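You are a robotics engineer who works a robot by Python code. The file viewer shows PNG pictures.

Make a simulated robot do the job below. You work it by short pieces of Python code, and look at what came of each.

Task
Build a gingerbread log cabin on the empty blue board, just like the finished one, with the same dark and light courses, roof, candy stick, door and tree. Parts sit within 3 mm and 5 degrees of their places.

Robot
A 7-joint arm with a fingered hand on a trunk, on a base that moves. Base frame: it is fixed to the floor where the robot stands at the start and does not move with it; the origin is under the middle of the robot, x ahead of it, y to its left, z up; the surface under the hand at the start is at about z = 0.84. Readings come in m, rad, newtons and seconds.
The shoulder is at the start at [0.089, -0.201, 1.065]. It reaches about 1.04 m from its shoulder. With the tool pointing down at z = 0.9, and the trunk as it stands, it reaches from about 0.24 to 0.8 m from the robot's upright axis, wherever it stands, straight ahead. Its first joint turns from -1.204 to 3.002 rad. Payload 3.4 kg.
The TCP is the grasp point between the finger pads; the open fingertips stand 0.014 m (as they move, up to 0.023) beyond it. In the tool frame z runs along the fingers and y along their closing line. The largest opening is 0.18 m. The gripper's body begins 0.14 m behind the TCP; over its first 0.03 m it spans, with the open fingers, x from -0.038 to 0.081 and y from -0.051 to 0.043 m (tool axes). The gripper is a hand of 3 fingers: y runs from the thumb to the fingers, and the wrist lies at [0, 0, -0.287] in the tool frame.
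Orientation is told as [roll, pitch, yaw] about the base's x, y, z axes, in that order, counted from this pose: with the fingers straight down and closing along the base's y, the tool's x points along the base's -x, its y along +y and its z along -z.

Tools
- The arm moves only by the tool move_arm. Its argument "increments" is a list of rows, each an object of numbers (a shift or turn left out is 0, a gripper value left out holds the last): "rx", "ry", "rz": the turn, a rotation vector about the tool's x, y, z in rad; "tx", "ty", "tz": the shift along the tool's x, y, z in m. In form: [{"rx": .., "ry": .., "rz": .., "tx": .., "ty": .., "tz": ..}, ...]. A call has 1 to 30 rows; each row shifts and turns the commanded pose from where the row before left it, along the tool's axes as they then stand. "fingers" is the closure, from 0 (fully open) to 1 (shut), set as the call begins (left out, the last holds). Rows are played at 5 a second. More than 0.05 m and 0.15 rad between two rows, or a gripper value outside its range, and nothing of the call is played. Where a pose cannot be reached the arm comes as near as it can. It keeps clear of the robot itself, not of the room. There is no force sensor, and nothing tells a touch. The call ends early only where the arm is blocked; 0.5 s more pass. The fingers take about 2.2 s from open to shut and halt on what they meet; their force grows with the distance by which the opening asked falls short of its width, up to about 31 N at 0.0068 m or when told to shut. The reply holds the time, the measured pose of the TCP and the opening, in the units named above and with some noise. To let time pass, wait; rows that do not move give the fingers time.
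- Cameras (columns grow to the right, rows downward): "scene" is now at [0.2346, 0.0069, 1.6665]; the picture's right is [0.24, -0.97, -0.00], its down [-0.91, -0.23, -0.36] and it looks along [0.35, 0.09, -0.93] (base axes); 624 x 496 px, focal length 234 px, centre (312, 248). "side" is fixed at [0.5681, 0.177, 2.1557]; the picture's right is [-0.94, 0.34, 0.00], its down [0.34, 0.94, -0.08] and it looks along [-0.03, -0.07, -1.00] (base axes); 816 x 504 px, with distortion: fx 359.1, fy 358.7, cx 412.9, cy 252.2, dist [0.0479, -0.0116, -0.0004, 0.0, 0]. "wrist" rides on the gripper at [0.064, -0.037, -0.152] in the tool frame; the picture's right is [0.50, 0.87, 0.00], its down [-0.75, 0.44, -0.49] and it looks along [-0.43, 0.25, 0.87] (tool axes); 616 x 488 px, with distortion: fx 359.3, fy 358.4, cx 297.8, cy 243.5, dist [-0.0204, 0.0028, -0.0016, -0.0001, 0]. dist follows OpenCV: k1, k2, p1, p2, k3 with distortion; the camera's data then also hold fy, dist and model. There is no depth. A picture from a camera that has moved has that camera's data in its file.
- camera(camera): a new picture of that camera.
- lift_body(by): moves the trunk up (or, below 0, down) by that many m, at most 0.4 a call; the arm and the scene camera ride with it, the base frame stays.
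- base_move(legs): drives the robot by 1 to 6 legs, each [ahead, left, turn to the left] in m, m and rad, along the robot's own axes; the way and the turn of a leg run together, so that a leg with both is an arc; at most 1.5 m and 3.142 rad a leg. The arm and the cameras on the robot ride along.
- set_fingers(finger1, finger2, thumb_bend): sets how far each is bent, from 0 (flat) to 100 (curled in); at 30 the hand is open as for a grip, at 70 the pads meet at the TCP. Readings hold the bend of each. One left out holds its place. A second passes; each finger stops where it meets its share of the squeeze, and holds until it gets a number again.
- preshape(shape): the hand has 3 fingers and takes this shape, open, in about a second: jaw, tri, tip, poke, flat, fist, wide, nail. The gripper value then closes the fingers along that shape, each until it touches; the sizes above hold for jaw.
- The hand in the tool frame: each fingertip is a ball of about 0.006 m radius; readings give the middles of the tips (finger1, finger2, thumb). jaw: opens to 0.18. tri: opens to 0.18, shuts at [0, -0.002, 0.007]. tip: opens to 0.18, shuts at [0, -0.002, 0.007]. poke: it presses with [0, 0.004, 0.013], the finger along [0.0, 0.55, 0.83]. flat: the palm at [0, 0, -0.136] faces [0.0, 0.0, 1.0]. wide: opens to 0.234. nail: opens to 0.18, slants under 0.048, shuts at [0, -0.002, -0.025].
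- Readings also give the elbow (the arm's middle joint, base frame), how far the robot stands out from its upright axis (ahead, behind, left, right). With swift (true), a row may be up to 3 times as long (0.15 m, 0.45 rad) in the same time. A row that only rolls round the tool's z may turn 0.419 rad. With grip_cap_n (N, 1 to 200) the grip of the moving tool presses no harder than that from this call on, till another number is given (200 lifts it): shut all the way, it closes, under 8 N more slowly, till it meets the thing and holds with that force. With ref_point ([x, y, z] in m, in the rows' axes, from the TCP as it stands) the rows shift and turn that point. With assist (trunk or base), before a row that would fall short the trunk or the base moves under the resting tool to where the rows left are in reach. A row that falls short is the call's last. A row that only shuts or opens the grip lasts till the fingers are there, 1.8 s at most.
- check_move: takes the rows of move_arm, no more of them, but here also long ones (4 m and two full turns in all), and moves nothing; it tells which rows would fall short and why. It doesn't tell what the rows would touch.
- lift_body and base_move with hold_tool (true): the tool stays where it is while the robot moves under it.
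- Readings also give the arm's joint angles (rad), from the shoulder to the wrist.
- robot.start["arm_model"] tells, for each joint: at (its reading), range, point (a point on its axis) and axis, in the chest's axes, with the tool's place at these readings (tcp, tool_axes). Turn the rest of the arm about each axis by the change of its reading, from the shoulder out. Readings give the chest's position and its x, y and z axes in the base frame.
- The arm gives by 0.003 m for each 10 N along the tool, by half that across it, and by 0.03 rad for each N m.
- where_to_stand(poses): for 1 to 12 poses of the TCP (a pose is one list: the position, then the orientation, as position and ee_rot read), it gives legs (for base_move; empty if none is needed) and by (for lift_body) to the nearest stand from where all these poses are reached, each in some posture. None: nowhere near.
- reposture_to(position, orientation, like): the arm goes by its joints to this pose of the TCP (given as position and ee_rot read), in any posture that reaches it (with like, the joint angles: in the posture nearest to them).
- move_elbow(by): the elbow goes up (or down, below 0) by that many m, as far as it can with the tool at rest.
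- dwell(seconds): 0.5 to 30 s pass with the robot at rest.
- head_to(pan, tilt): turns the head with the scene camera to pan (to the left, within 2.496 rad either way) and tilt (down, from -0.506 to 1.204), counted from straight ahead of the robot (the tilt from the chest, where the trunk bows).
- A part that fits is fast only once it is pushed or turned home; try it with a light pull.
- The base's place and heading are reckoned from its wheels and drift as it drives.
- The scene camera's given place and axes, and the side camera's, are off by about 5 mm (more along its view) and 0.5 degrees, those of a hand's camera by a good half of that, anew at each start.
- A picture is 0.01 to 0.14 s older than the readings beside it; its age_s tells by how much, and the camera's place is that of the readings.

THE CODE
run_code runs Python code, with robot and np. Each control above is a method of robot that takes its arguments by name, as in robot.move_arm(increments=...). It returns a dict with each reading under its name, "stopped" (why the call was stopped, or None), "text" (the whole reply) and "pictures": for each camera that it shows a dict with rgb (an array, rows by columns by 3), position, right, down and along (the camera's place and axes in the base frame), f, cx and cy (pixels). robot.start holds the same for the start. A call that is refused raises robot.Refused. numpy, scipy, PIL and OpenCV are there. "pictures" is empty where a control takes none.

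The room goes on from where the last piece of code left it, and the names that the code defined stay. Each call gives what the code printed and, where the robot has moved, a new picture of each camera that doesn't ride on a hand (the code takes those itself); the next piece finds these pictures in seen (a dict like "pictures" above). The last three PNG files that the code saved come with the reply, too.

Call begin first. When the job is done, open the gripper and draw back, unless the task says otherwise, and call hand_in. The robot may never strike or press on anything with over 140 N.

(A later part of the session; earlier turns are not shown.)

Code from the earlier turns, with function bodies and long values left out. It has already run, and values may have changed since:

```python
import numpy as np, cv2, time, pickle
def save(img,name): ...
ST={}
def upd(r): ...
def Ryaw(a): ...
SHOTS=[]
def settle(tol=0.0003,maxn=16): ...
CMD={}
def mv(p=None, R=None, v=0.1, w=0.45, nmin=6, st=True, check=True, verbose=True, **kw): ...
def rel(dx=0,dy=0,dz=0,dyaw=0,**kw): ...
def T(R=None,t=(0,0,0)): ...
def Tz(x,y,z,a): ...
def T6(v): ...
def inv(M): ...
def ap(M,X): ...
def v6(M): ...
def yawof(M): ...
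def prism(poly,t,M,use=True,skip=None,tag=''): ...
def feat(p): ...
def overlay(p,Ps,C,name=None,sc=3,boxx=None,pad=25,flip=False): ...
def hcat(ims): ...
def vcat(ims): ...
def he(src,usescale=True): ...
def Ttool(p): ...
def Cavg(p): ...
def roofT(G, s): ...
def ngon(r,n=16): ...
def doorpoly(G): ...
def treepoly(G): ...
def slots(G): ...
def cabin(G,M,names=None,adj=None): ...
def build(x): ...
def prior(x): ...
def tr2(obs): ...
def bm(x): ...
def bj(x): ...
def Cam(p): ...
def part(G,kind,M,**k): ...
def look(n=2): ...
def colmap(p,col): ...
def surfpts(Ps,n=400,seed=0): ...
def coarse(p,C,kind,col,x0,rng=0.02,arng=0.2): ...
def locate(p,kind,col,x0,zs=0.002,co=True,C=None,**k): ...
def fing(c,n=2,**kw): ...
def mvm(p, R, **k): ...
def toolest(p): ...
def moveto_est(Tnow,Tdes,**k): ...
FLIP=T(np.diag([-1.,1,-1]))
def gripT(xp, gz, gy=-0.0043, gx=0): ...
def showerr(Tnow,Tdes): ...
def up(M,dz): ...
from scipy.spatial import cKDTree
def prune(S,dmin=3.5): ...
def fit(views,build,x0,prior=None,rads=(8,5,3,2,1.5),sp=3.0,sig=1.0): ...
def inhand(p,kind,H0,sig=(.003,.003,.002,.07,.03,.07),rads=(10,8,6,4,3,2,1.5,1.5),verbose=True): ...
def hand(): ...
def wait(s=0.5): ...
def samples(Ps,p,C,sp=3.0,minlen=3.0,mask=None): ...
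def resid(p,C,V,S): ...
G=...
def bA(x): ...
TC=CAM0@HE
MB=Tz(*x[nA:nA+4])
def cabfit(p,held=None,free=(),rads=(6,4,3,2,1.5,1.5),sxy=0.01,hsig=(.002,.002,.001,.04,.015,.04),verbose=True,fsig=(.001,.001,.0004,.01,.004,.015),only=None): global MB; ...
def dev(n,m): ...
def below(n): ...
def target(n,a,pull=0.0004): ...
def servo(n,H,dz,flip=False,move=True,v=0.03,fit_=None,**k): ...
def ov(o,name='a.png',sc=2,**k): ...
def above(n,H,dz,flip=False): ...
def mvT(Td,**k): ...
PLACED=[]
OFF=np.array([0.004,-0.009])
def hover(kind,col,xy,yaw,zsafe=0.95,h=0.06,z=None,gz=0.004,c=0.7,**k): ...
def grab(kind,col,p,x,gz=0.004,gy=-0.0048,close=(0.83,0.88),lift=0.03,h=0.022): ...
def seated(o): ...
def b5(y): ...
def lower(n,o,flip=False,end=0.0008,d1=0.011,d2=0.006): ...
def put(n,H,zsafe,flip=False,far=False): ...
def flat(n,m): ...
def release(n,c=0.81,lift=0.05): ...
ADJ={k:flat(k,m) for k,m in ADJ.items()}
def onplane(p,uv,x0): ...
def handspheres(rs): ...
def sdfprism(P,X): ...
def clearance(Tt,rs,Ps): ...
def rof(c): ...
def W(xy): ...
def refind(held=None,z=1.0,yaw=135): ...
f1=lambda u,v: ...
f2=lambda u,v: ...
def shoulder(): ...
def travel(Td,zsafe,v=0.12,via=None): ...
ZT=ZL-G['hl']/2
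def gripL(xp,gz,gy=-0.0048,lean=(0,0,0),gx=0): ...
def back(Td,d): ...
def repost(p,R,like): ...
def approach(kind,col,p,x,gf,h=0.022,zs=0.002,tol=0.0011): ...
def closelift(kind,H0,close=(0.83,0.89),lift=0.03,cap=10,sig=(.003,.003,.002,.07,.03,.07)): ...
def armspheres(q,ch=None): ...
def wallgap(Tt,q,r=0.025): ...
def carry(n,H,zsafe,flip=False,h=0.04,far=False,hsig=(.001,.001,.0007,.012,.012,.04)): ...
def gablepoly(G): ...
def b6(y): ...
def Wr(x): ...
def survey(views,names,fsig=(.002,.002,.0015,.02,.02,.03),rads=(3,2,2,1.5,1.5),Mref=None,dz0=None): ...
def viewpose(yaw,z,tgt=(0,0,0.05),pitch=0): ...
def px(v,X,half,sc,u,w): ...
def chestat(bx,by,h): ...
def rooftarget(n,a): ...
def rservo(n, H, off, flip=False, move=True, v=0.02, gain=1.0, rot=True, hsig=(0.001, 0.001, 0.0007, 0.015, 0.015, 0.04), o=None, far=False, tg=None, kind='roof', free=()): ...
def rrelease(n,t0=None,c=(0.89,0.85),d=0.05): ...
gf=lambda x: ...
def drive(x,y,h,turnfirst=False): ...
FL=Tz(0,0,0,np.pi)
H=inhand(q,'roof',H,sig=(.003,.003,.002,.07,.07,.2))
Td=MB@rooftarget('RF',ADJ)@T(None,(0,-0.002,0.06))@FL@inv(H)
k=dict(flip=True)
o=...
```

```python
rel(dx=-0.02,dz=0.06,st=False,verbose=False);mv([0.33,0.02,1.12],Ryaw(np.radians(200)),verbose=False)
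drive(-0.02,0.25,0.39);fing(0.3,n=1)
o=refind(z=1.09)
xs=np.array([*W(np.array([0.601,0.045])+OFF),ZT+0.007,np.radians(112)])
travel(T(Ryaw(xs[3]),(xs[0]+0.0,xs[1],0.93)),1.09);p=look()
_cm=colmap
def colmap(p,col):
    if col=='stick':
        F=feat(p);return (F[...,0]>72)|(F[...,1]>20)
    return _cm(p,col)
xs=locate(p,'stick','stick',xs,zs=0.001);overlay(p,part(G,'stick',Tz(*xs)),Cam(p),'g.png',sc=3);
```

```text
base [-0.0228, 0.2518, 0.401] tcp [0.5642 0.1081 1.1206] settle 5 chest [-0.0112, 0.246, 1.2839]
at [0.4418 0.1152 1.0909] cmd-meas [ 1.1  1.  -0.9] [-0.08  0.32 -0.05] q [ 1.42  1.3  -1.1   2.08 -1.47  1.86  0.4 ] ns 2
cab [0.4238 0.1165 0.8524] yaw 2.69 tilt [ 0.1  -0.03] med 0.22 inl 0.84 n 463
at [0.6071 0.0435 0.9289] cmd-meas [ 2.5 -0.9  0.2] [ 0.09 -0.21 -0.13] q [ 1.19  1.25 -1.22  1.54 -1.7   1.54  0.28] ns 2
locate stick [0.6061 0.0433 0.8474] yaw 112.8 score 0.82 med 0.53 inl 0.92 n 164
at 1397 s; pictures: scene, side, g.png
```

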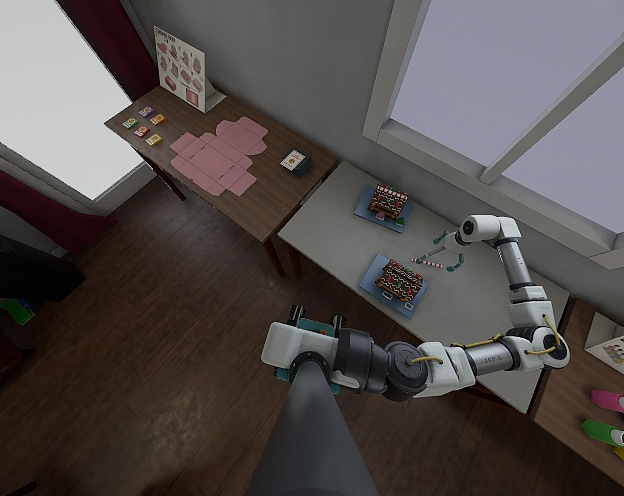

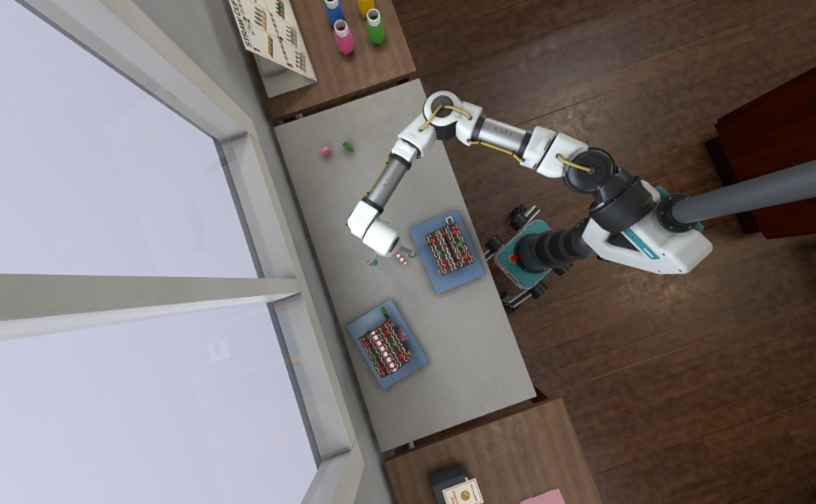

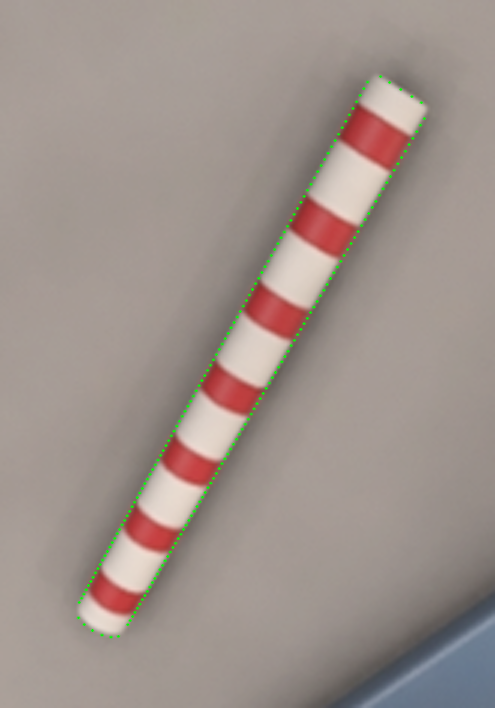

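```python
y,inf=fit([p],lambda y:[(part(dict(G,sr=y[0],sL=y[1]),'stick',Tz(y[2],y[3],ZT+y[0],y[4])),Cam(p))],[G['sr'],G['sL'],xs[0],xs[1],xs[3]],None,rads=(3,2,1.5,1.5),sp=2);print(y,inf['med'],inf['inl'])
G['sr']=float(y[0]);xs=np.array([y[2],y[3],ZT+y[0],y[4]])
gf=lambda x:gripL([x[0],x[1],x[2],x[3]],0.0012,gy=-0.0043)
print(clearance(gf(xs),rof(0.72),cabin(G,MB,PLACED,ADJ)))
fing(0.72,n=1);wait();p=look();x=locate(p,'stick','stick',xs,co=False,zs=0.0007)
p,x,H0=approach('stick','stick',p,x,gf,h=0.02,zs=0.0007,tol=0.0008)
H=closelift('stick',H0,close=(0.83,0.90),lift=0.02,sig=(.003,.003,.002,.001,.03,.07))
```

```text
[0.0064 0.2387 0.587  0.0888 1.9691] 0.09390057221525011 0.6431095406360424
(25.1, 'board', array([-32.,  25.,  -8.]))
locate stick [0.5874 0.0878 0.8474] yaw 112.8 score 0.00 med 0.09 inl 0.67 n 93
locate stick [0.5897 0.0867 0.8474] yaw 112.8 score 0.00 med 0.09 inl 0.68 n 139
locate stick [0.5898 0.0857 0.8473] yaw 112.8 score 0.00 med 0.10 inl 0.65 n 149
  err mm [-1.   0.7 -0.1] deg [-0.13  0.12  0.14]
locate stick [0.5892 0.0856 0.8472] yaw 112.8 score 0.00 med 0.10 inl 0.66 n 148
  err mm [-0.2  0.7  0. ] deg [-0.15  0.14  0.13]
  hand 0.0182 [67.0, 67.0, 66.0] [[12.4, 7.7, 5.8], [-10.7, 8.3, 7.1], [0.0, -15.8, 6.7]]
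  hand 0.0185 [66.0, 66.0, 66.0] [[13.1, 8.2, 7.3], [-13.0, 7.4, 7.4], [1.1, -16.3, 7.5]]
inhand [-1.8 -7.8  9.5] rot [ 0.2 -0.2 -0.9] med 0.64 inl 0.30 sd [ 0.2  0.4  1.8  1.  28.5  6.4]
  H0 [-0.7 -4.4  8.2] [0.2 0.1 0.1]
at 1416 s; pictures: scene, side, g.png
```

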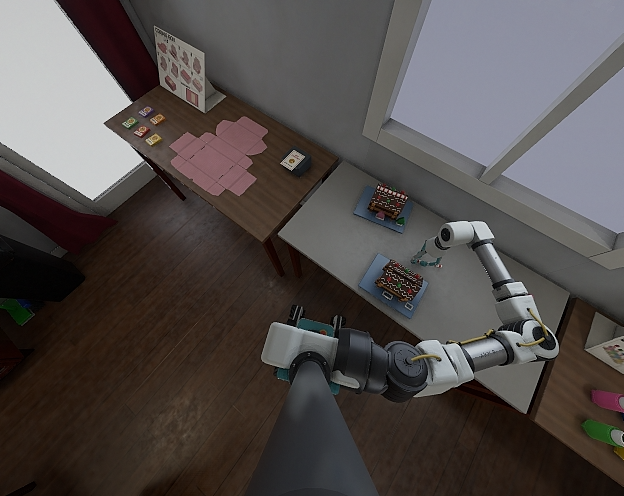

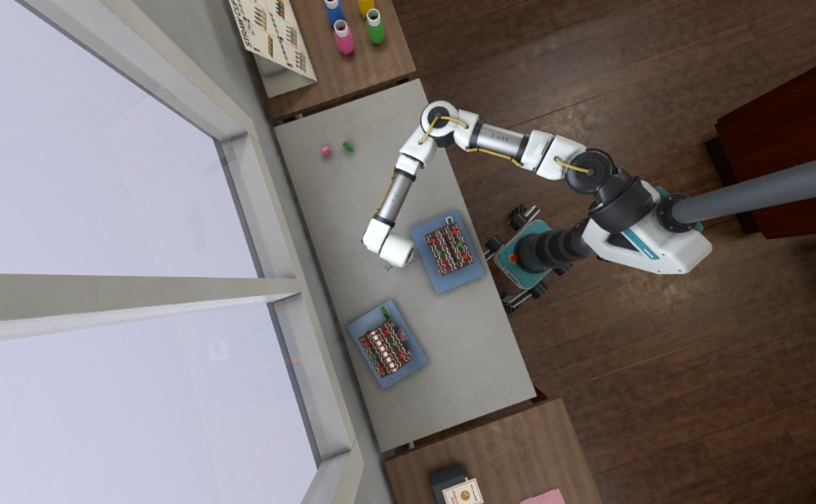

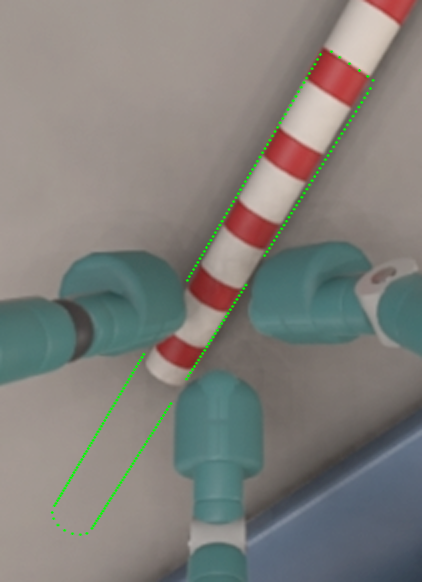

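```python
lib30=r'''
def prune(S,dmin=3.5):
    n=len(S['uv'])
    if n==0: return S
    keep=np.ones(n,bool);t=cKDTree(S['uv']);eid=S['ia']*100000+S['ib']
    pairs=t.query_pairs(dmin+1.0,output_type='ndarray')
    if len(pairs):
        i,j=pairs.T;dn=abs(((S['uv'][i]-S['uv'][j])*S['n'][i]).sum(1));A,B=S['ia'],S['ib']
        adjc=(A[i]==A[j])|(A[i]==B[j])|(B[i]==A[j])|(B[i]==B[j])
        m=~adjc&(abs((S['n'][i]*S['n'][j]).sum(1))>0.9)&(dn<dmin)&(dn>0.25)&(np.linalg.norm(S['X'][i]-S['X'][j],axis=1)>0.0018)
        i,j=i[m],j[m];same=S['pid'][i]==S['pid'][j]
        keep[i[~(S['sil'][i]&~S['sil'][j]&same)]]=False;keep[j[~(S['sil'][j]&~S['sil'][i]&same)]]=False
    S={k:v[keep] for k,v in S.items()};_,iv,c=np.unique(eid[keep],return_inverse=True,return_counts=True);S['bw']=np.minimum(1,np.sqrt(10./c[iv]))
    return S
_part0=part
def part(G,kind,M,**k):
    if kind=='stick':
        Q=Tz(0,0,0,np.pi/2)
        return [prism(ngon(G['sr'],14),G['sL'],M@Q,tag='stick',**k)]+[prism(ngon(G['sr']+0.0001,14),G['sw'],M@T(None,(i*G['sp'],0,0))@Q,tag='ring',skip=lambda P,i,j:j-i==14) for i in range(-3,4)]
    return _part0(G,kind,M,**k)
_cm0=colmap
'''
open('lib30.py','w').write(lib30); exec(lib30)
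G.update(sL=0.140,sr=0.0065,sw=0.008,sp=0.020)
p0=[s for s in SHOTS if 'mask' in s and abs(s['tp'][2]-0.9289)<0.0003][-1]
x0=np.array([.0065,.14,.008,.02,0.6061,0.0433,np.radians(112.8)])
y,inf=fit([p0],lambda y:[(part(dict(G,sr=y[0],sL=y[1],sw=y[2],sp=y[3]),'stick',Tz(y[4],y[5],ZT+y[0],y[6])),Cam(p0))],x0,lambda y:(y-x0)/[.001,.002,.001,.001,.003,.003,.05],rads=(3,2,1.5,1.5),sp=2);print(y,inf['med'],inf['inl'],inf['sd'])
G.update(sr=float(y[0]),sL=float(y[1]),sw=float(y[2]),sp=float(y[3]));xs=np.array([y[4],y[5],ZT+y[0],y[6]])
q=look();M0=Tz(*xs);z,inf=fit([q],lambda z:[(part(G,'stick',M0@T6(z)),Cam(q))],np.zeros(6),lambda z:z/[.005,.005,.01,.001,.1,.1],rads=(7,6,4,3,2,1.5),sp=2);print(z,inf['med'],inf['inl'])
save(hcat([overlay(p0,part(G,'stick',M0),Cam(p0),sc=2.5),overlay(q,part(G,'stick',M0@T6(z)),Cam(q),sc=2)]),'g.png')
```

```text
[0.0065 0.1395 0.0076 0.0199 0.6063 0.043  1.9693] 0.08096251328880397 0.9923371647509579 [0.0001 0.0005 0.0002 0.0001 0.0001 0.0001 0.0023]
[ 0.0008 -0.0006  0.      0.      0.0051  0.0044] 0.0923652418206718 1.0
at 1416 s; pictures: g.png
```

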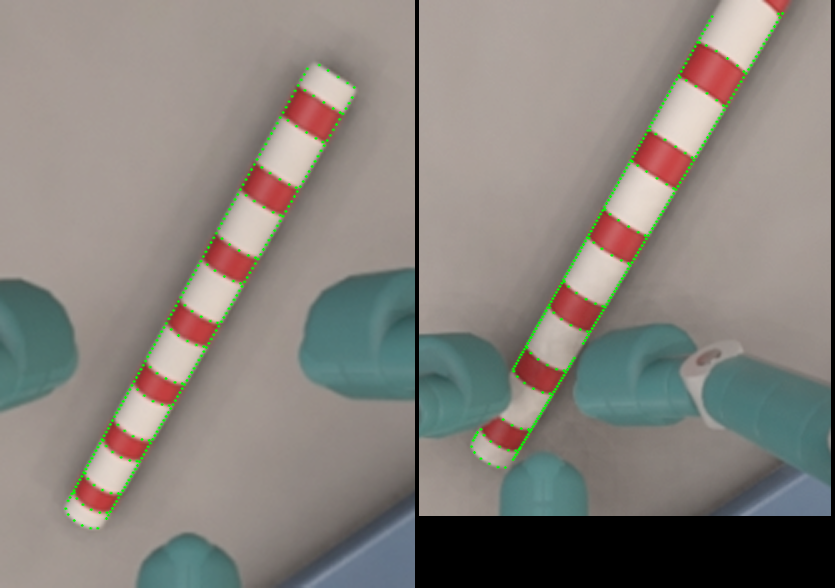

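```python
gf=lambda x:gripL(x,0.0006,gy=-0.0043)
fing(0.72,n=1);mv(up(gf(xs),0.035)[:3,3]+CMD['off'],gf(xs)[:3,:3],v=0.05);p=look();x=locate(p,'stick','stick',xs,co=False,zs=0.0007)
p,x,H0=approach('stick','stick',p,x,gf,h=0.02,zs=0.0007,tol=0.0008)
H=closelift('stick',H0,close=(0.84,0.915),lift=0.012,sig=(.003,.003,.004,.001,.03,.07))
```

```text
at [0.6038 0.0405 0.8921] cmd-meas [ 1.  -0.  -1.9] [-0.17  0.11  0.24] q [ 1.15  1.26 -1.26  1.55 -1.7   1.44  0.28] ns 2
locate stick [0.6077 0.0432 0.8473] yaw 113.1 score 0.00 med 0.08 inl 0.98 n 248
locate stick [0.6068 0.0431 0.847 ] yaw 112.9 score 0.00 med 0.10 inl 0.99 n 267
locate stick [0.6065 0.0434 0.8468] yaw 113.0 score 0.00 med 0.14 inl 0.96 n 297
  err mm [-1.1  0.  -0.2] deg [ 0.16  0.27 -0.13]
locate stick [0.6072 0.0431 0.8465] yaw 113.0 score 0.00 med 0.14 inl 0.98 n 302
  err mm [-0.1  0.3 -0.1] deg [ 0.09  0.25 -0.1 ]
  hand 0.0152 [69.0, 70.0, 66.0] [[5.7, 7.3, 5.8], [-6.6, 5.5, 4.9], [-0.4, -14.4, 6.8]]
  hand 0.0153 [67.0, 66.0, 67.0] [[11.9, 6.6, 7.3], [-11.8, 7.2, 6.5], [-0.2, -14.5, 6.5]]
inhand [-0.7 -3.6 18.5] rot [ 0.2  0.  -1.1] med 0.15 inl 0.98 sd [0.2 0.1 0.5 1.  7.2 2. ]
  H0 [-0.3 -4.3  7.7] [ 0.2 -0.2 -0.1]
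at 1436 s; pictures: scene, side, g.png
```

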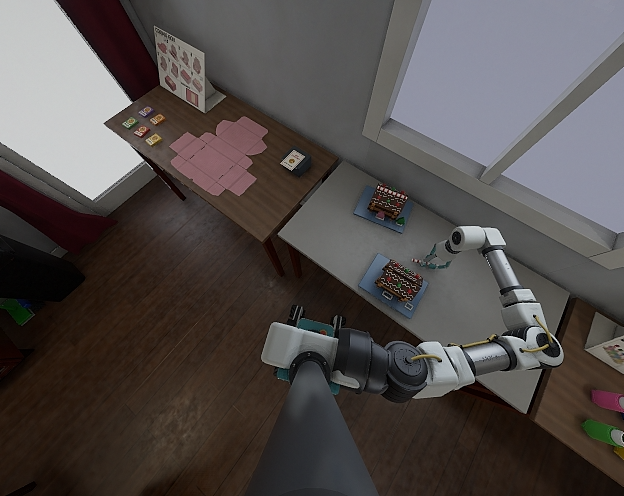

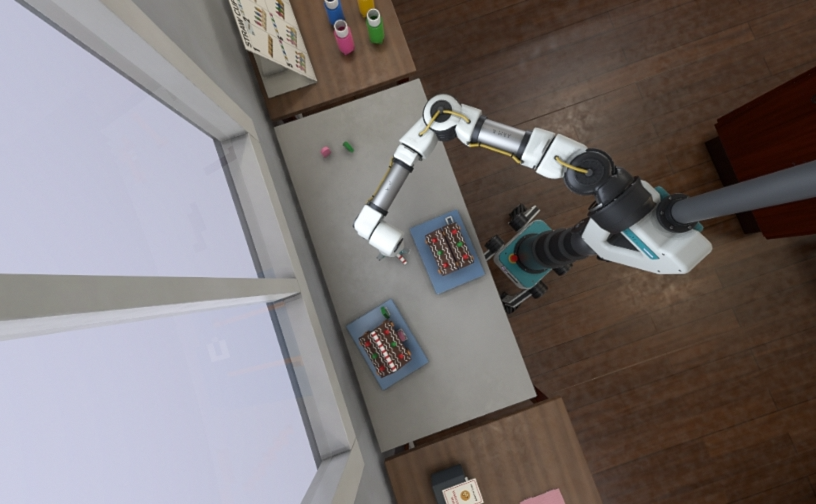

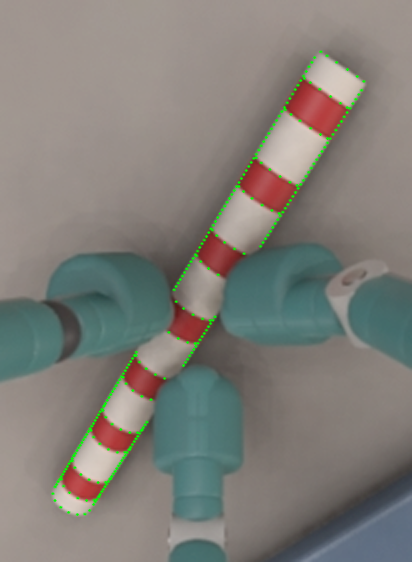

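```python
rel(dz=0.045,v=0.05,verbose=False)
upd(robot.preshape(shape='nail'));fing(0.80,n=2,grip_cap_n=5);wait();hand()
p=look();x=locate(p,'stick','stick',x,co=False,zs=0.0007)
gn=lambda x,dz=0.0:Tz(*x)@T(None,(0,0.0048,-G['sr']+0.006+dz-0.025))@FLIP
print(clearance(up(gn(x),0.032),0.045,cabin(G,MB,PLACED,ADJ)))
moveto_est(toolest(p),gn(x,0.02),v=0.03,verbose=False);p=look();x=locate(p,'stick','stick',x,co=False,zs=0.0007)
moveto_est(toolest(p),gn(x,0.005),v=0.015,verbose=False);p=look();x=locate(p,'stick','stick',x,co=False,zs=0.002);showerr(toolest(p),gn(x));hand();print(ST['p'])
overlay(p,part(G,'stick',Tz(*x)),Cam(p),'g.png',sc=1.5,boxx=(0,0,616,488));
```

```text
hand 0.0366 [67.0, 67.0, 48.0] [[21.1, 11.9, -25.4], [-20.8, 11.9, -25.1], [-0.3, -24.5, -26.0]]
locate stick [0.6042 0.0435 0.8472] yaw 112.1 score 0.00 med 0.09 inl 0.99 n 209
(28.7, 'board', array([-44.,  32.,  -8.]))
locate stick [0.605  0.0428 0.8467] yaw 112.0 score 0.00 med 0.15 inl 0.97 n 320
locate stick [0.6051 0.0426 0.8466] yaw 112.0 score 0.00 med 0.15 inl 0.97 n 345
  err mm [ 1.6 -1.2 -4.6] deg [-0.31 -0.22 -0.07]
  hand 0.0366 [67.0, 67.0, 48.0] [[21.1, 11.9, -25.4], [-20.8, 11.9, -25.1], [-0.3, -24.5, -26.0]]
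[0.5987 0.0422 0.8257]
at 1449 s; pictures: scene, side, g.png
```

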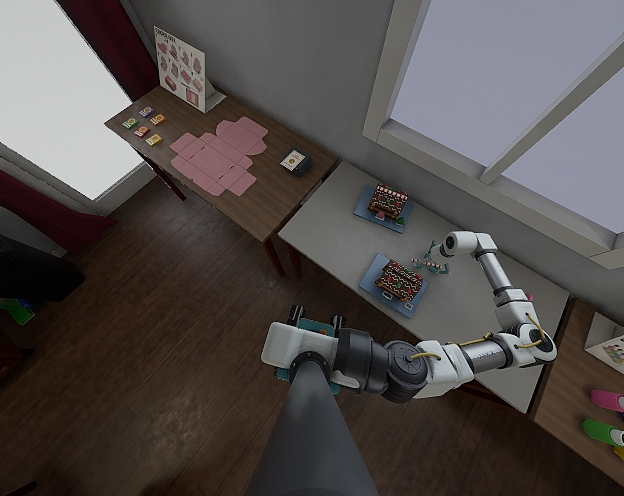

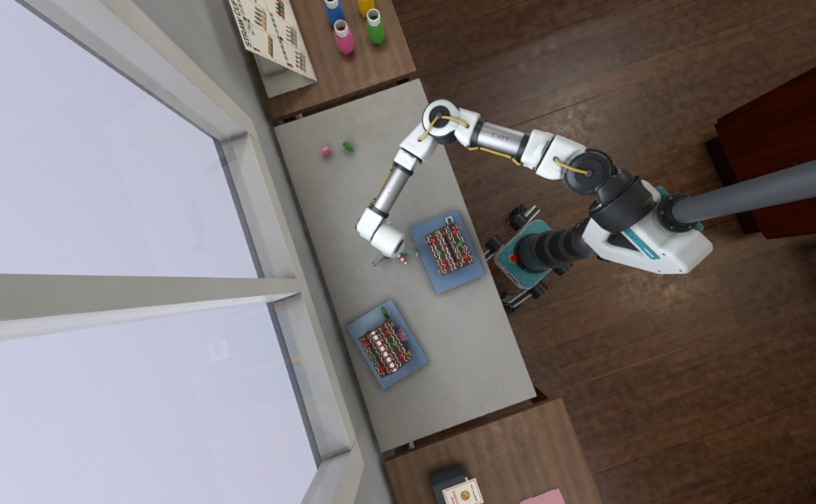

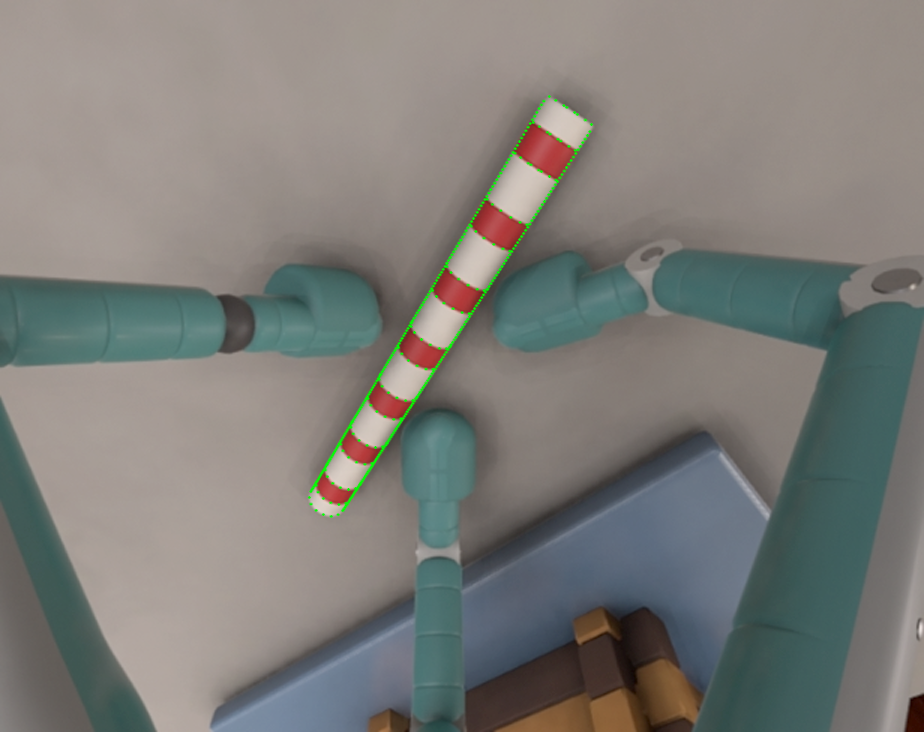

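```python
e,w=showerr(toolest(p),gn(x));rel(0.7*e[0],0.7*e[1],-0.002,v=0.005,verbose=False)
for i in range(5):
    p=look();x=locate(p,'stick','stick',x,co=False,zs=0.002);e,w=showerr(toolest(p),gn(x));hand();print('  cmd z',round(CMD['p'][2],4),'meas',ST['p'][2])
    if e[2]>0.0003 or np.mean(np.array(ST['r']['fingertips'])[:,2])<-0.0265 or i==4: break
    rel(0.5*e[0],0.5*e[1],-0.0012,v=0.005,verbose=False,nmin=4)
```

```text
err mm [ 1.6 -1.2 -4.6] deg [-0.31 -0.22 -0.07]
locate stick [0.6047 0.0431 0.8468] yaw 112.0 score 0.00 med 0.16 inl 0.97 n 343
  err mm [-0.4  1.2 -2.1] deg [-0.26 -0.25 -0.07]
  hand 0.0366 [67.0, 67.0, 48.0] [[21.1, 11.9, -25.4], [-20.8, 11.9, -25.1], [-0.3, -24.5, -26.0]]
  cmd z 0.8228 meas 0.8231
locate stick [0.6047 0.0427 0.8469] yaw 112.0 score 0.00 med 0.17 inl 0.97 n 345
  err mm [ 0.3  0.9 -1.5] deg [-0.25 -0.29 -0.06]
  hand 0.0366 [67.0, 67.0, 48.0] [[21.1, 11.9, -25.4], [-20.8, 11.9, -25.1], [-0.3, -24.5, -26.0]]
  cmd z 0.8216 meas 0.8227
locate stick [0.6046 0.042  0.8471] yaw 112.0 score 0.00 med 0.16 inl 0.96 n 342
  err mm [-0.  -0.4 -1.1] deg [-0.4  -0.05  0.03]
  hand 0.0364 [67.0, 67.0, 48.0] [[21.1, 11.9, -25.4], [-20.8, 11.9, -25.1], [-0.6, -23.9, -25.4]]
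  cmd z 0.8204 meas 0.8232
locate stick [0.6046 0.042  0.8471] yaw 112.0 score 0.00 med 0.17 inl 0.96 n 338
  err mm [-0.4 -0.5 -0.8] deg [-0.42  0.02 -0.03]
  hand 0.0364 [67.0, 67.0, 48.0] [[21.1, 11.9, -25.4], [-20.8, 11.9, -25.1], [-0.6, -23.9, -25.4]]
  cmd z 0.8192 meas 0.8228
locate stick [0.6055 0.0428 0.8474] yaw 112.1 score 0.00 med 0.17 inl 0.96 n 339
  err mm [-0.4 -0.5 -0.8] deg [-0.52  0.28 -0.03]
  hand 0.0361 [67.0, 67.0, 48.0] [[21.1, 11.9, -25.4], [-20.8, 11.9, -25.1], [-0.6, -23.9, -25.4]]
  cmd z 0.818 meas 0.8228
at 1462 s; pictures: scene, side
```

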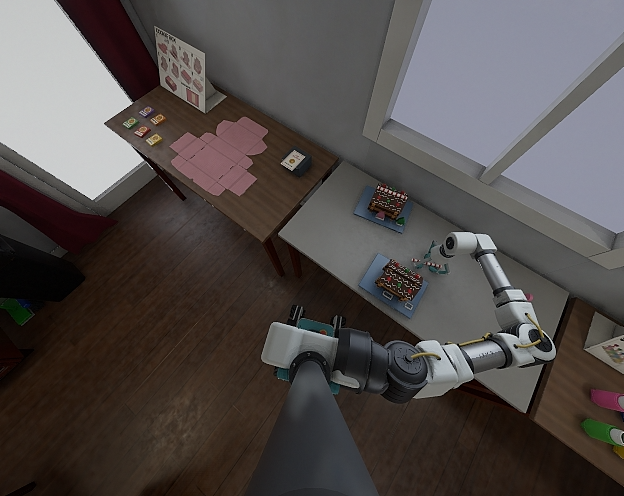

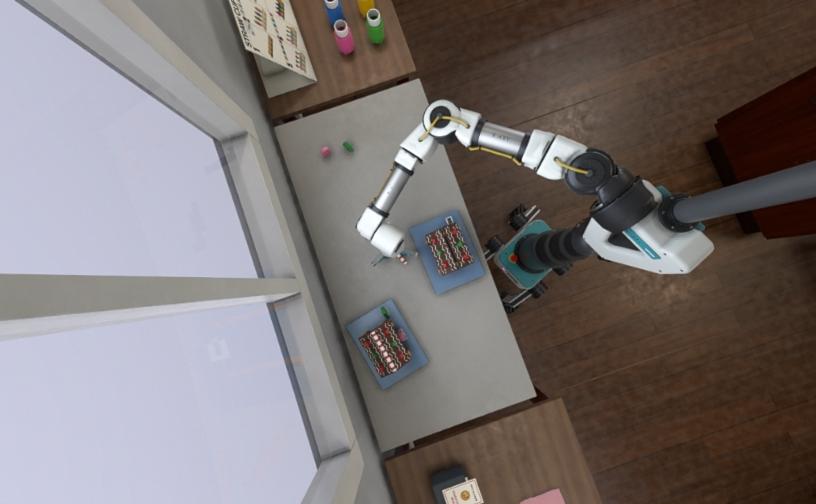

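```python
rel(dz=0.002,v=0.005,verbose=False,nmin=4)
H0=inv(toolest(p))@Tz(*x)
fing(1.0,n=1,grip_cap_n=5);wait(1);hand();q=look();H=inhand(q,'stick',H0,sig=(.003,.003,.004,.001,.03,.07))
upd(robot.move_arm(increments=[{'tz':-0.008}]*2));CMD['p']=CMD['p']-CMD['R'][:,2]*0.016;settle();hand()
q=look();H=inhand(q,'stick',H,sig=(.003,.003,.006,.001,.03,.07),rads=(12,10,8,6,4,3,2,1.5));overlay(q,part(G,'stick',H),TC,'g.png',sc=2);print(H0[:3,3])
```

```text
hand 0.0127 [74.0, 74.0, 48.0] [[6.0, 4.5, -26.7], [-4.5, 3.8, -25.9], [-0.1, -17.6, -26.2]]
inhand [  2.  -7. -26.] rot [0.5 0.2 1.1] med 0.17 inl 0.97 sd [0.1 0.1 0.2 1.  3.9 1.3]
  hand 0.012 [74.0, 74.0, 48.0] [[6.1, 4.2, -25.7], [-4.5, 3.8, -25.9], [-0.3, -17.4, -25.2]]
inhand [  2.   -7.4 -25.7] rot [ 0.5 -0.4  0.9] med 0.22 inl 0.96 sd [0.1 0.1 0.2 1.  3.9 1.3]
[ 0.0002 -0.0044 -0.0246]
at 1470 s; pictures: scene, side, g.png
```

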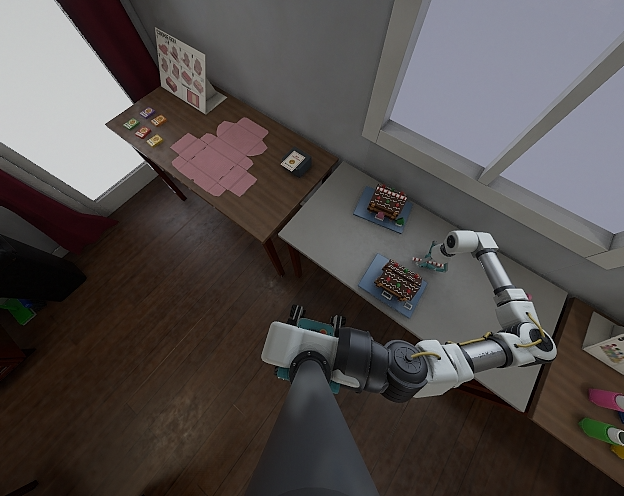

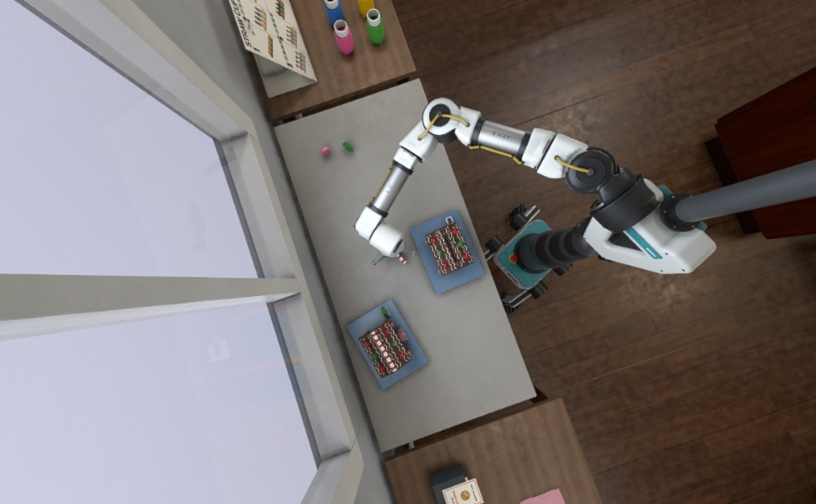

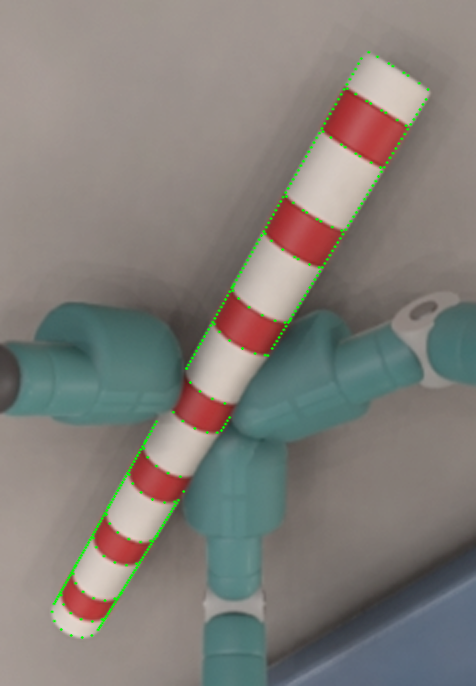

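```python
wait(6);q=look();H=inhand(q,'stick',H,sig=(.003,.003,.004,.001,.03,.07))
def groove(a):
    pts=[]
    for s in(-0.06,0.06):
        f=ap(a['RF'],[s,-G['Wr']/2,G['tr']]);b=ap(a['RB'],[s,G['Wr']/2,G['tr']]);c=np.linalg.norm((f-b)[[0,2]])/2;m=(f+b)/2;m[2]+=np.sqrt(max(G['sr']**2-(c+0.0002)**2,0))-0.0002;pts.append(m);print('  groove half width %.1f'%(c*1e3),m*1e3)
    d=pts[1]-pts[0];m=(pts[0]+pts[1])/2;return Tz(m[0],0,m[2],np.arctan2(d[1],d[0]))
TG=groove(ADJ)
Td=MB@up(TG,0.035)@inv(H);print(Td[:3,3])
rel(dz=Td[2,3]+0.01-ST['p'][2],v=0.05,verbose=False);q=look();H=inhand(q,'stick',H,sig=(.003,.003,.004,.001,.03,.07));CMD['off']=CMD['p']-ST['p']
mv(Td[:3,3]+CMD['off'],Td[:3,:3],v=0.05,w=0.15);hand()
ks=dict(tg=TG,kind='stick',hsig=(.001,.001,.001,.0005,.02,.04))
o=rservo('stick',H,None,move=False,free=['RF','RB'],**ks);ov(o,sc=1.5);print([dev(n,o['adj'][n]) for n in('RF','RB')])
```

```text
inhand [  2.   -7.5 -25.7] rot [0.5 0.6 0.9] med 0.20 inl 0.97 sd [0.1 0.1 0.2 1.  3.9 1.3]
  groove half width 5.0 [  0.8762 -60.4713 132.0571]
  groove half width 5.2 [ -1.3323  59.5075 132.0157]
[0.4161 0.1182 0.9936]
inhand [  2.1  -8.2 -26. ] rot [ 0.5 -0.3  1.8] med 0.17 inl 0.89 sd [0.1 0.1 0.2 1.  3.9 1.3]
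at [0.4153 0.1183 0.9934] cmd-meas [ 0.9 -0.6 -1.1] [ 0.03 -0.25 -0.05] q [ 1.12  1.35 -1.12  2.2  -1.65  1.62  1.17] ns 2
  hand 0.013 [74.0, 75.0, 48.0] [[6.4, 3.1, -26.2], [-3.9, 3.3, -25.4], [0.0, -18.4, -23.9]]
  part-target mm [-0.8  0.4 34.7] deg [ 0.26 -0.33  1.33] H [  2.2  -8.2 -26. ] [0.5 0.3 2.1] inl 0.93
['off mm [ 0.2 -0.8  0.8] deg [0.2 0.  0.9]', 'off mm [-0.3 -0.1  0.9] deg [ 0.  -0.1  0.8]']
at 1487 s; pictures: scene, side, a.png
```

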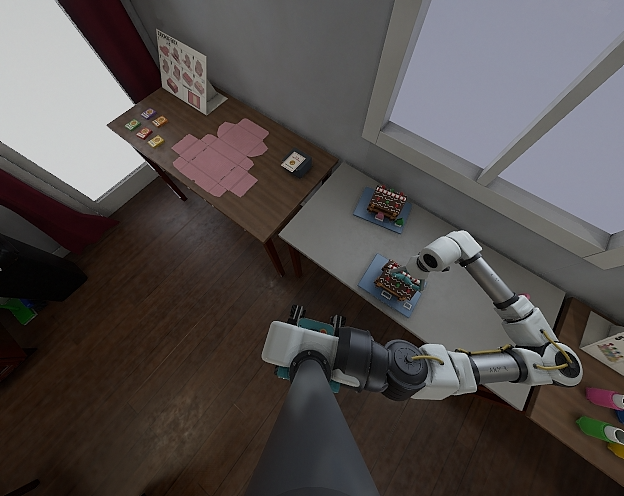

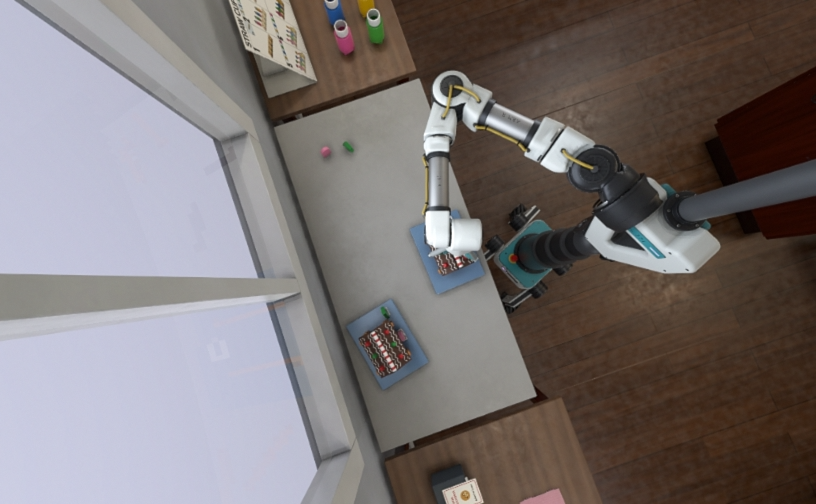

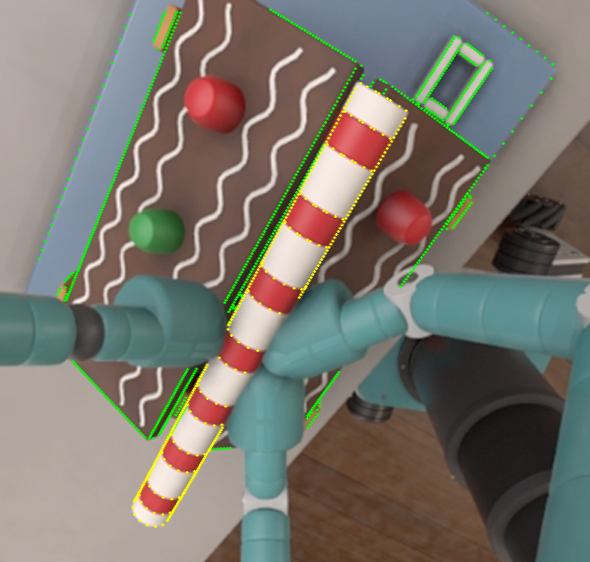

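```python
o=rservo('stick',o['H'],(0,0,0.014),o=o,**ks)
o=rservo('stick',o['H'],(0,0,0.007),v=0.008,gain=0.7,**ks)
o=rservo('stick',o['H'],(0,0,0.0035),v=0.005,gain=0.7,rot=False,**ks)
o=rservo('stick',o['H'],(0,0,0.0013),v=0.004,gain=0.6,rot=False,**ks)
o=rservo('stick',o['H'],None,move=False,**ks);ov(o,sc=1.5);hand()
```

```text
part-target mm [-0.8  0.4 34.7] deg [ 0.26 -0.33  1.33] H [  2.2  -8.2 -26. ] [0.5 0.3 2.1] inl 0.93
  part-target mm [-0.7  0.7 14.6] deg [-0.23 -1.17 -0.04] H [  2.3  -7.9 -25.9] [ 0.5 -1.1  2. ] inl 0.89
  part-target mm [-0.8 -0.5  5.8] deg [ 0.    0.65 -0.  ] H [  2.2  -8.  -26. ] [0.5 0.1 2.1] inl 0.91
  part-target mm [-0.   0.7  3.7] deg [-0.04  0.68 -0.14] H [  2.2  -7.9 -26. ] [0.5 0.1 1.9] inl 0.89
  part-target mm [ 0.7 -0.3  3.7] deg [-0.09  0.27 -0.14] H [  2.2  -8.  -26.2] [ 0.5 -0.3  2. ] inl 0.83
  hand 0.0131 [74.0, 75.0, 48.0] [[5.9, 3.8, -25.9], [-5.0, 3.1, -25.9], [0.0, -18.4, -23.9]]
at 1498 s; pictures: scene, side, a.png
```

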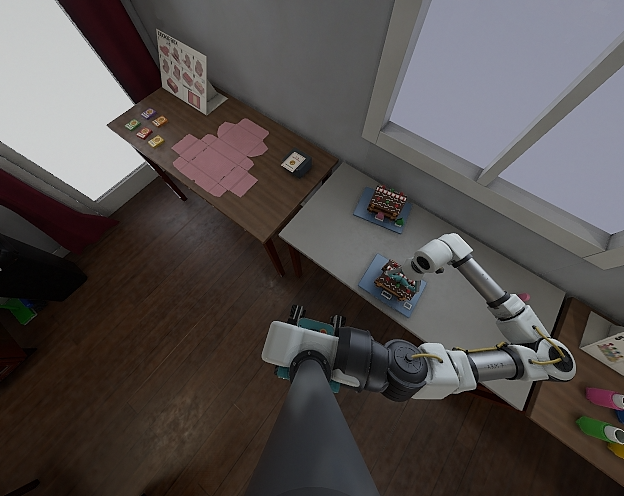

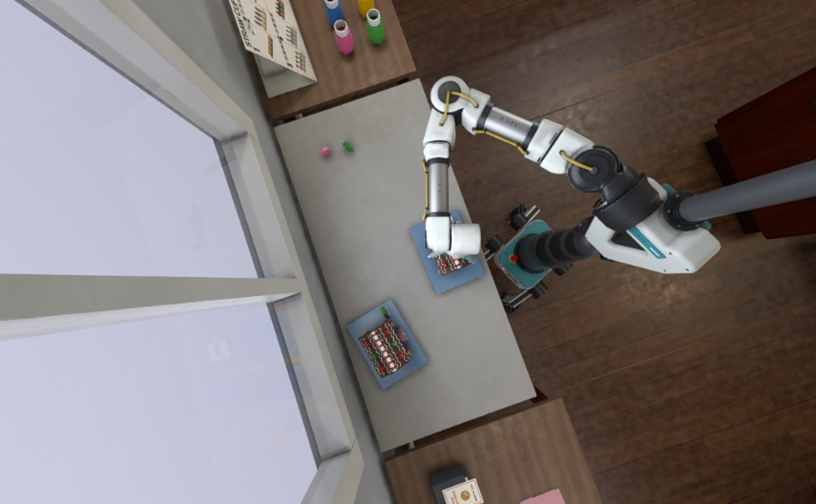

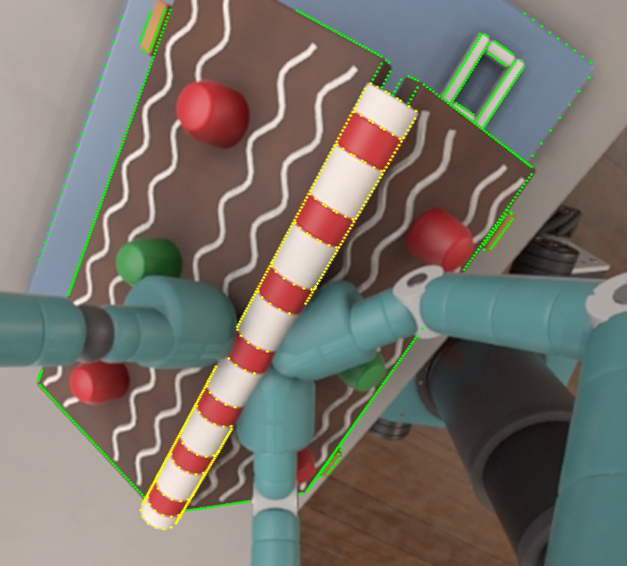

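```python
print(CMD['p']-ST['p'],CMD['off'])
rel(dx=0,dy=-0.0003,dz=0.001,v=0.004,verbose=False,nmin=4);o=rservo('stick',o['H'],None,move=False,**ks)
fing(0.88,n=3);wait();hand();q1=look();fing(0.81,n=2);wait();hand()
PLACED.append('stick');ADJ['stick']=TG
o=cabfit(look(),free=['stick'],fsig=(.002,.002,.002,.0005,.03,.03));ov(o,'g.png',sc=1.5)
```

```text
[ 0.0021 -0.0008 -0.0029] [ 0.0001 -0.0004 -0.0013]
  part-target mm [ 0.2 -0.3  3.8] deg [-0.07  0.49 -0.13] H [  2.2  -8.  -26.2] [ 0.5 -0.1  2. ] inl 0.76
  hand 0.0207 [71.0, 71.0, 48.0] [[14.0, 8.1, -25.8], [-14.1, 9.6, -24.9], [0.3, -16.9, -25.3]]
  hand 0.0349 [68.0, 68.0, 48.0] [[19.6, 11.8, -25.1], [-20.7, 12.1, -24.8], [0.0, -24.0, -25.2]]
cab [0.4236 0.1162 0.8521] yaw 2.94 tilt [ 0.08 -0.12] med 0.37 inl 0.76 n 760
   stick off mm [-0.5  0.3 -0.3] deg [-0.3 -0.   0.4]
at 1504 s; pictures: scene, side, g.png
```

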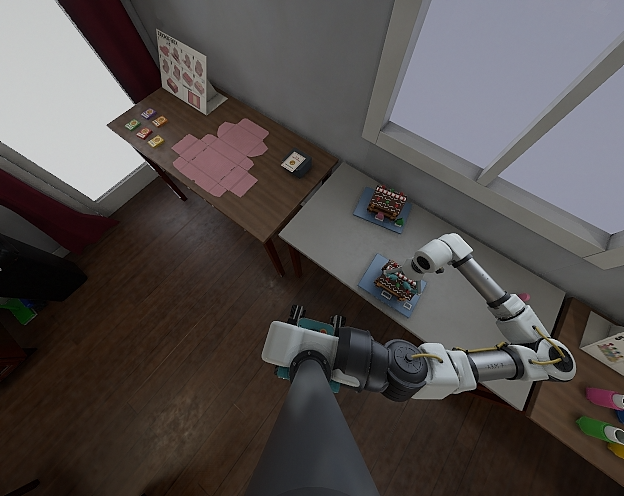

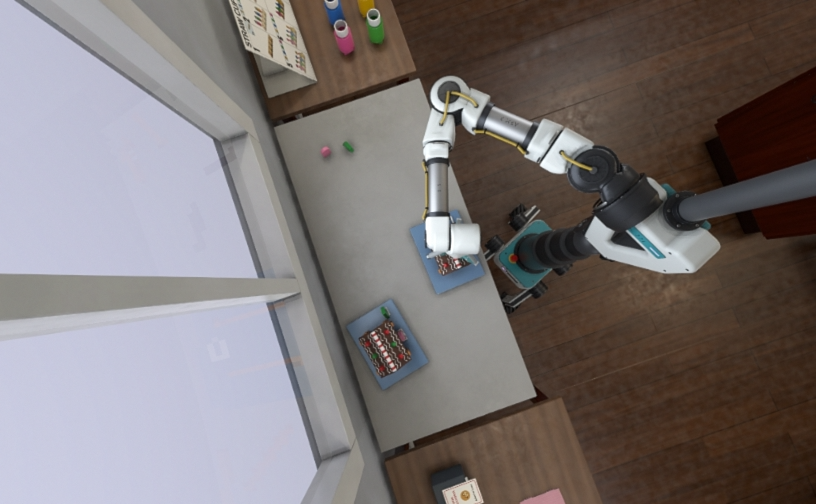

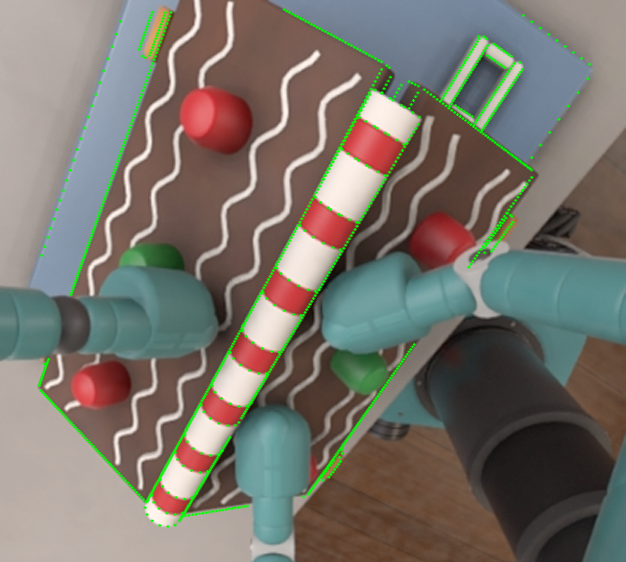

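```python
rel(dz=0.02,v=0.015,st=False,verbose=False);rel(dz=1.075-ST['p'][2],v=0.05,verbose=False)
upd(robot.preshape(shape='jaw'));fing(0.0,n=1,grip_cap_n=10);CMD['off']=CMD['p']-ST['p']
def tour(specs,z=1.06):
    out=[]
    for yaw,sh in specs:
        V=viewpose(yaw,z,tgt=(0,0,0.07));V[:2,3]+=sh
        try: mv(V[:3,3]+CMD['off'],V[:3,:3],verbose=False);out.append(look())
        except RuntimeError as e: print(yaw,str(e)[:110])
    return out
SVW=tour([(60,(0,-0.04)),(110,(0.03,-0.04)),(150,(0.04,0)),(195,(0.03,0.03)),(235,(0,0.05))])
a,B=survey(SVW,PLACED,rads=(4,3,3,2,2,1.5,1.5))
save(vcat([hcat([overlay(v,*b,sc=2,pad=5) for v,b in list(zip(SVW,B))[i:j]]) for i,j in((0,2),(2,5))]),'a.png')
```

```text
med 0.16 inl 0.95
L0B    off mm [-0.3  0.4  0.1] deg [0.2 0.  0.3] sd [0.3 0.3 0.9]
L0F    off mm [-0.3  0.3  0.2] deg [-0.   0.1  0.5] sd [0.4 0.5 1. ]
S0R    off mm [0.3 0.6 0.2] deg [ 0.  -0.   0.2] sd [0.5 0.5 1.2]
S0L    off mm [-0.6 -0.1  0.5] deg [ 0.  -0.2  0.7] sd [0.6 0.5 1.2]
L1B    off mm [-1.  -0.2  0.3] deg [ 0.2 -0.2 -0. ] sd [0.5 0.5 1. ]
L1F    off mm [-0.8  0.6 -0. ] deg [-0.   0.   0.3] sd [0.7 0.7 1.5]
S1L    off mm [-0.3  0.3 -0.4] deg [0.  0.2 0.5] sd [0.5 0.5 1.1]
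S1R    off mm [ 0.5  0.2 -0.4] deg [-0.   0.1  0.2] sd [0.4 0.4 1.1]
L2B    off mm [-0.4  0.2  0.1] deg [-0.  -0.   0.5] sd [0.5 0.5 1.2]
L2F    off mm [-0.2 -0.1  0.2] deg [-0.1  0.   0.9] sd [0.6 0.6 1. ]
S2L    off mm [-0.3 -0.   0. ] deg [-0.   0.   0.3] sd [1.  0.8 1.5]
S2R    off mm [1.1 0.4 0. ] deg [ 0.  -0.   0.5] sd [0.6 0.7 1.4]
L3B    off mm [-0.2  1.3  0.3] deg [-0.3 -0.1  0.8] sd [0.4 0.5 0.9]
L3F    off mm [-0.4  0.4  0.4] deg [-0.3 -0.   0.5] sd [0.4 0.5 1. ]
GL     off mm [-1.5  0.7 -0.4] deg [0.1 0.3 0.6] sd [0.3 0.3 0.6]
GR     off mm [-0.2 -0.1 -0.3] deg [-0.1  0.5  0.8] sd [0.3 0.3 0.5]
RB     off mm [-1.4 -0.3  0.7] deg [0.2 0.2 0.8] sd [0.2 0.3 0.3]
RF     off mm [-0.6 -1.6  0.7] deg [ 0.1 -0.1  0.7] sd [0.2 0.4 0.3]
stick  off mm [-0.8  0.3 -1. ] deg [0.  0.2 0.7] sd [0.3 0.3 0.3]
at 1528 s; pictures: scene, side, a.png
```

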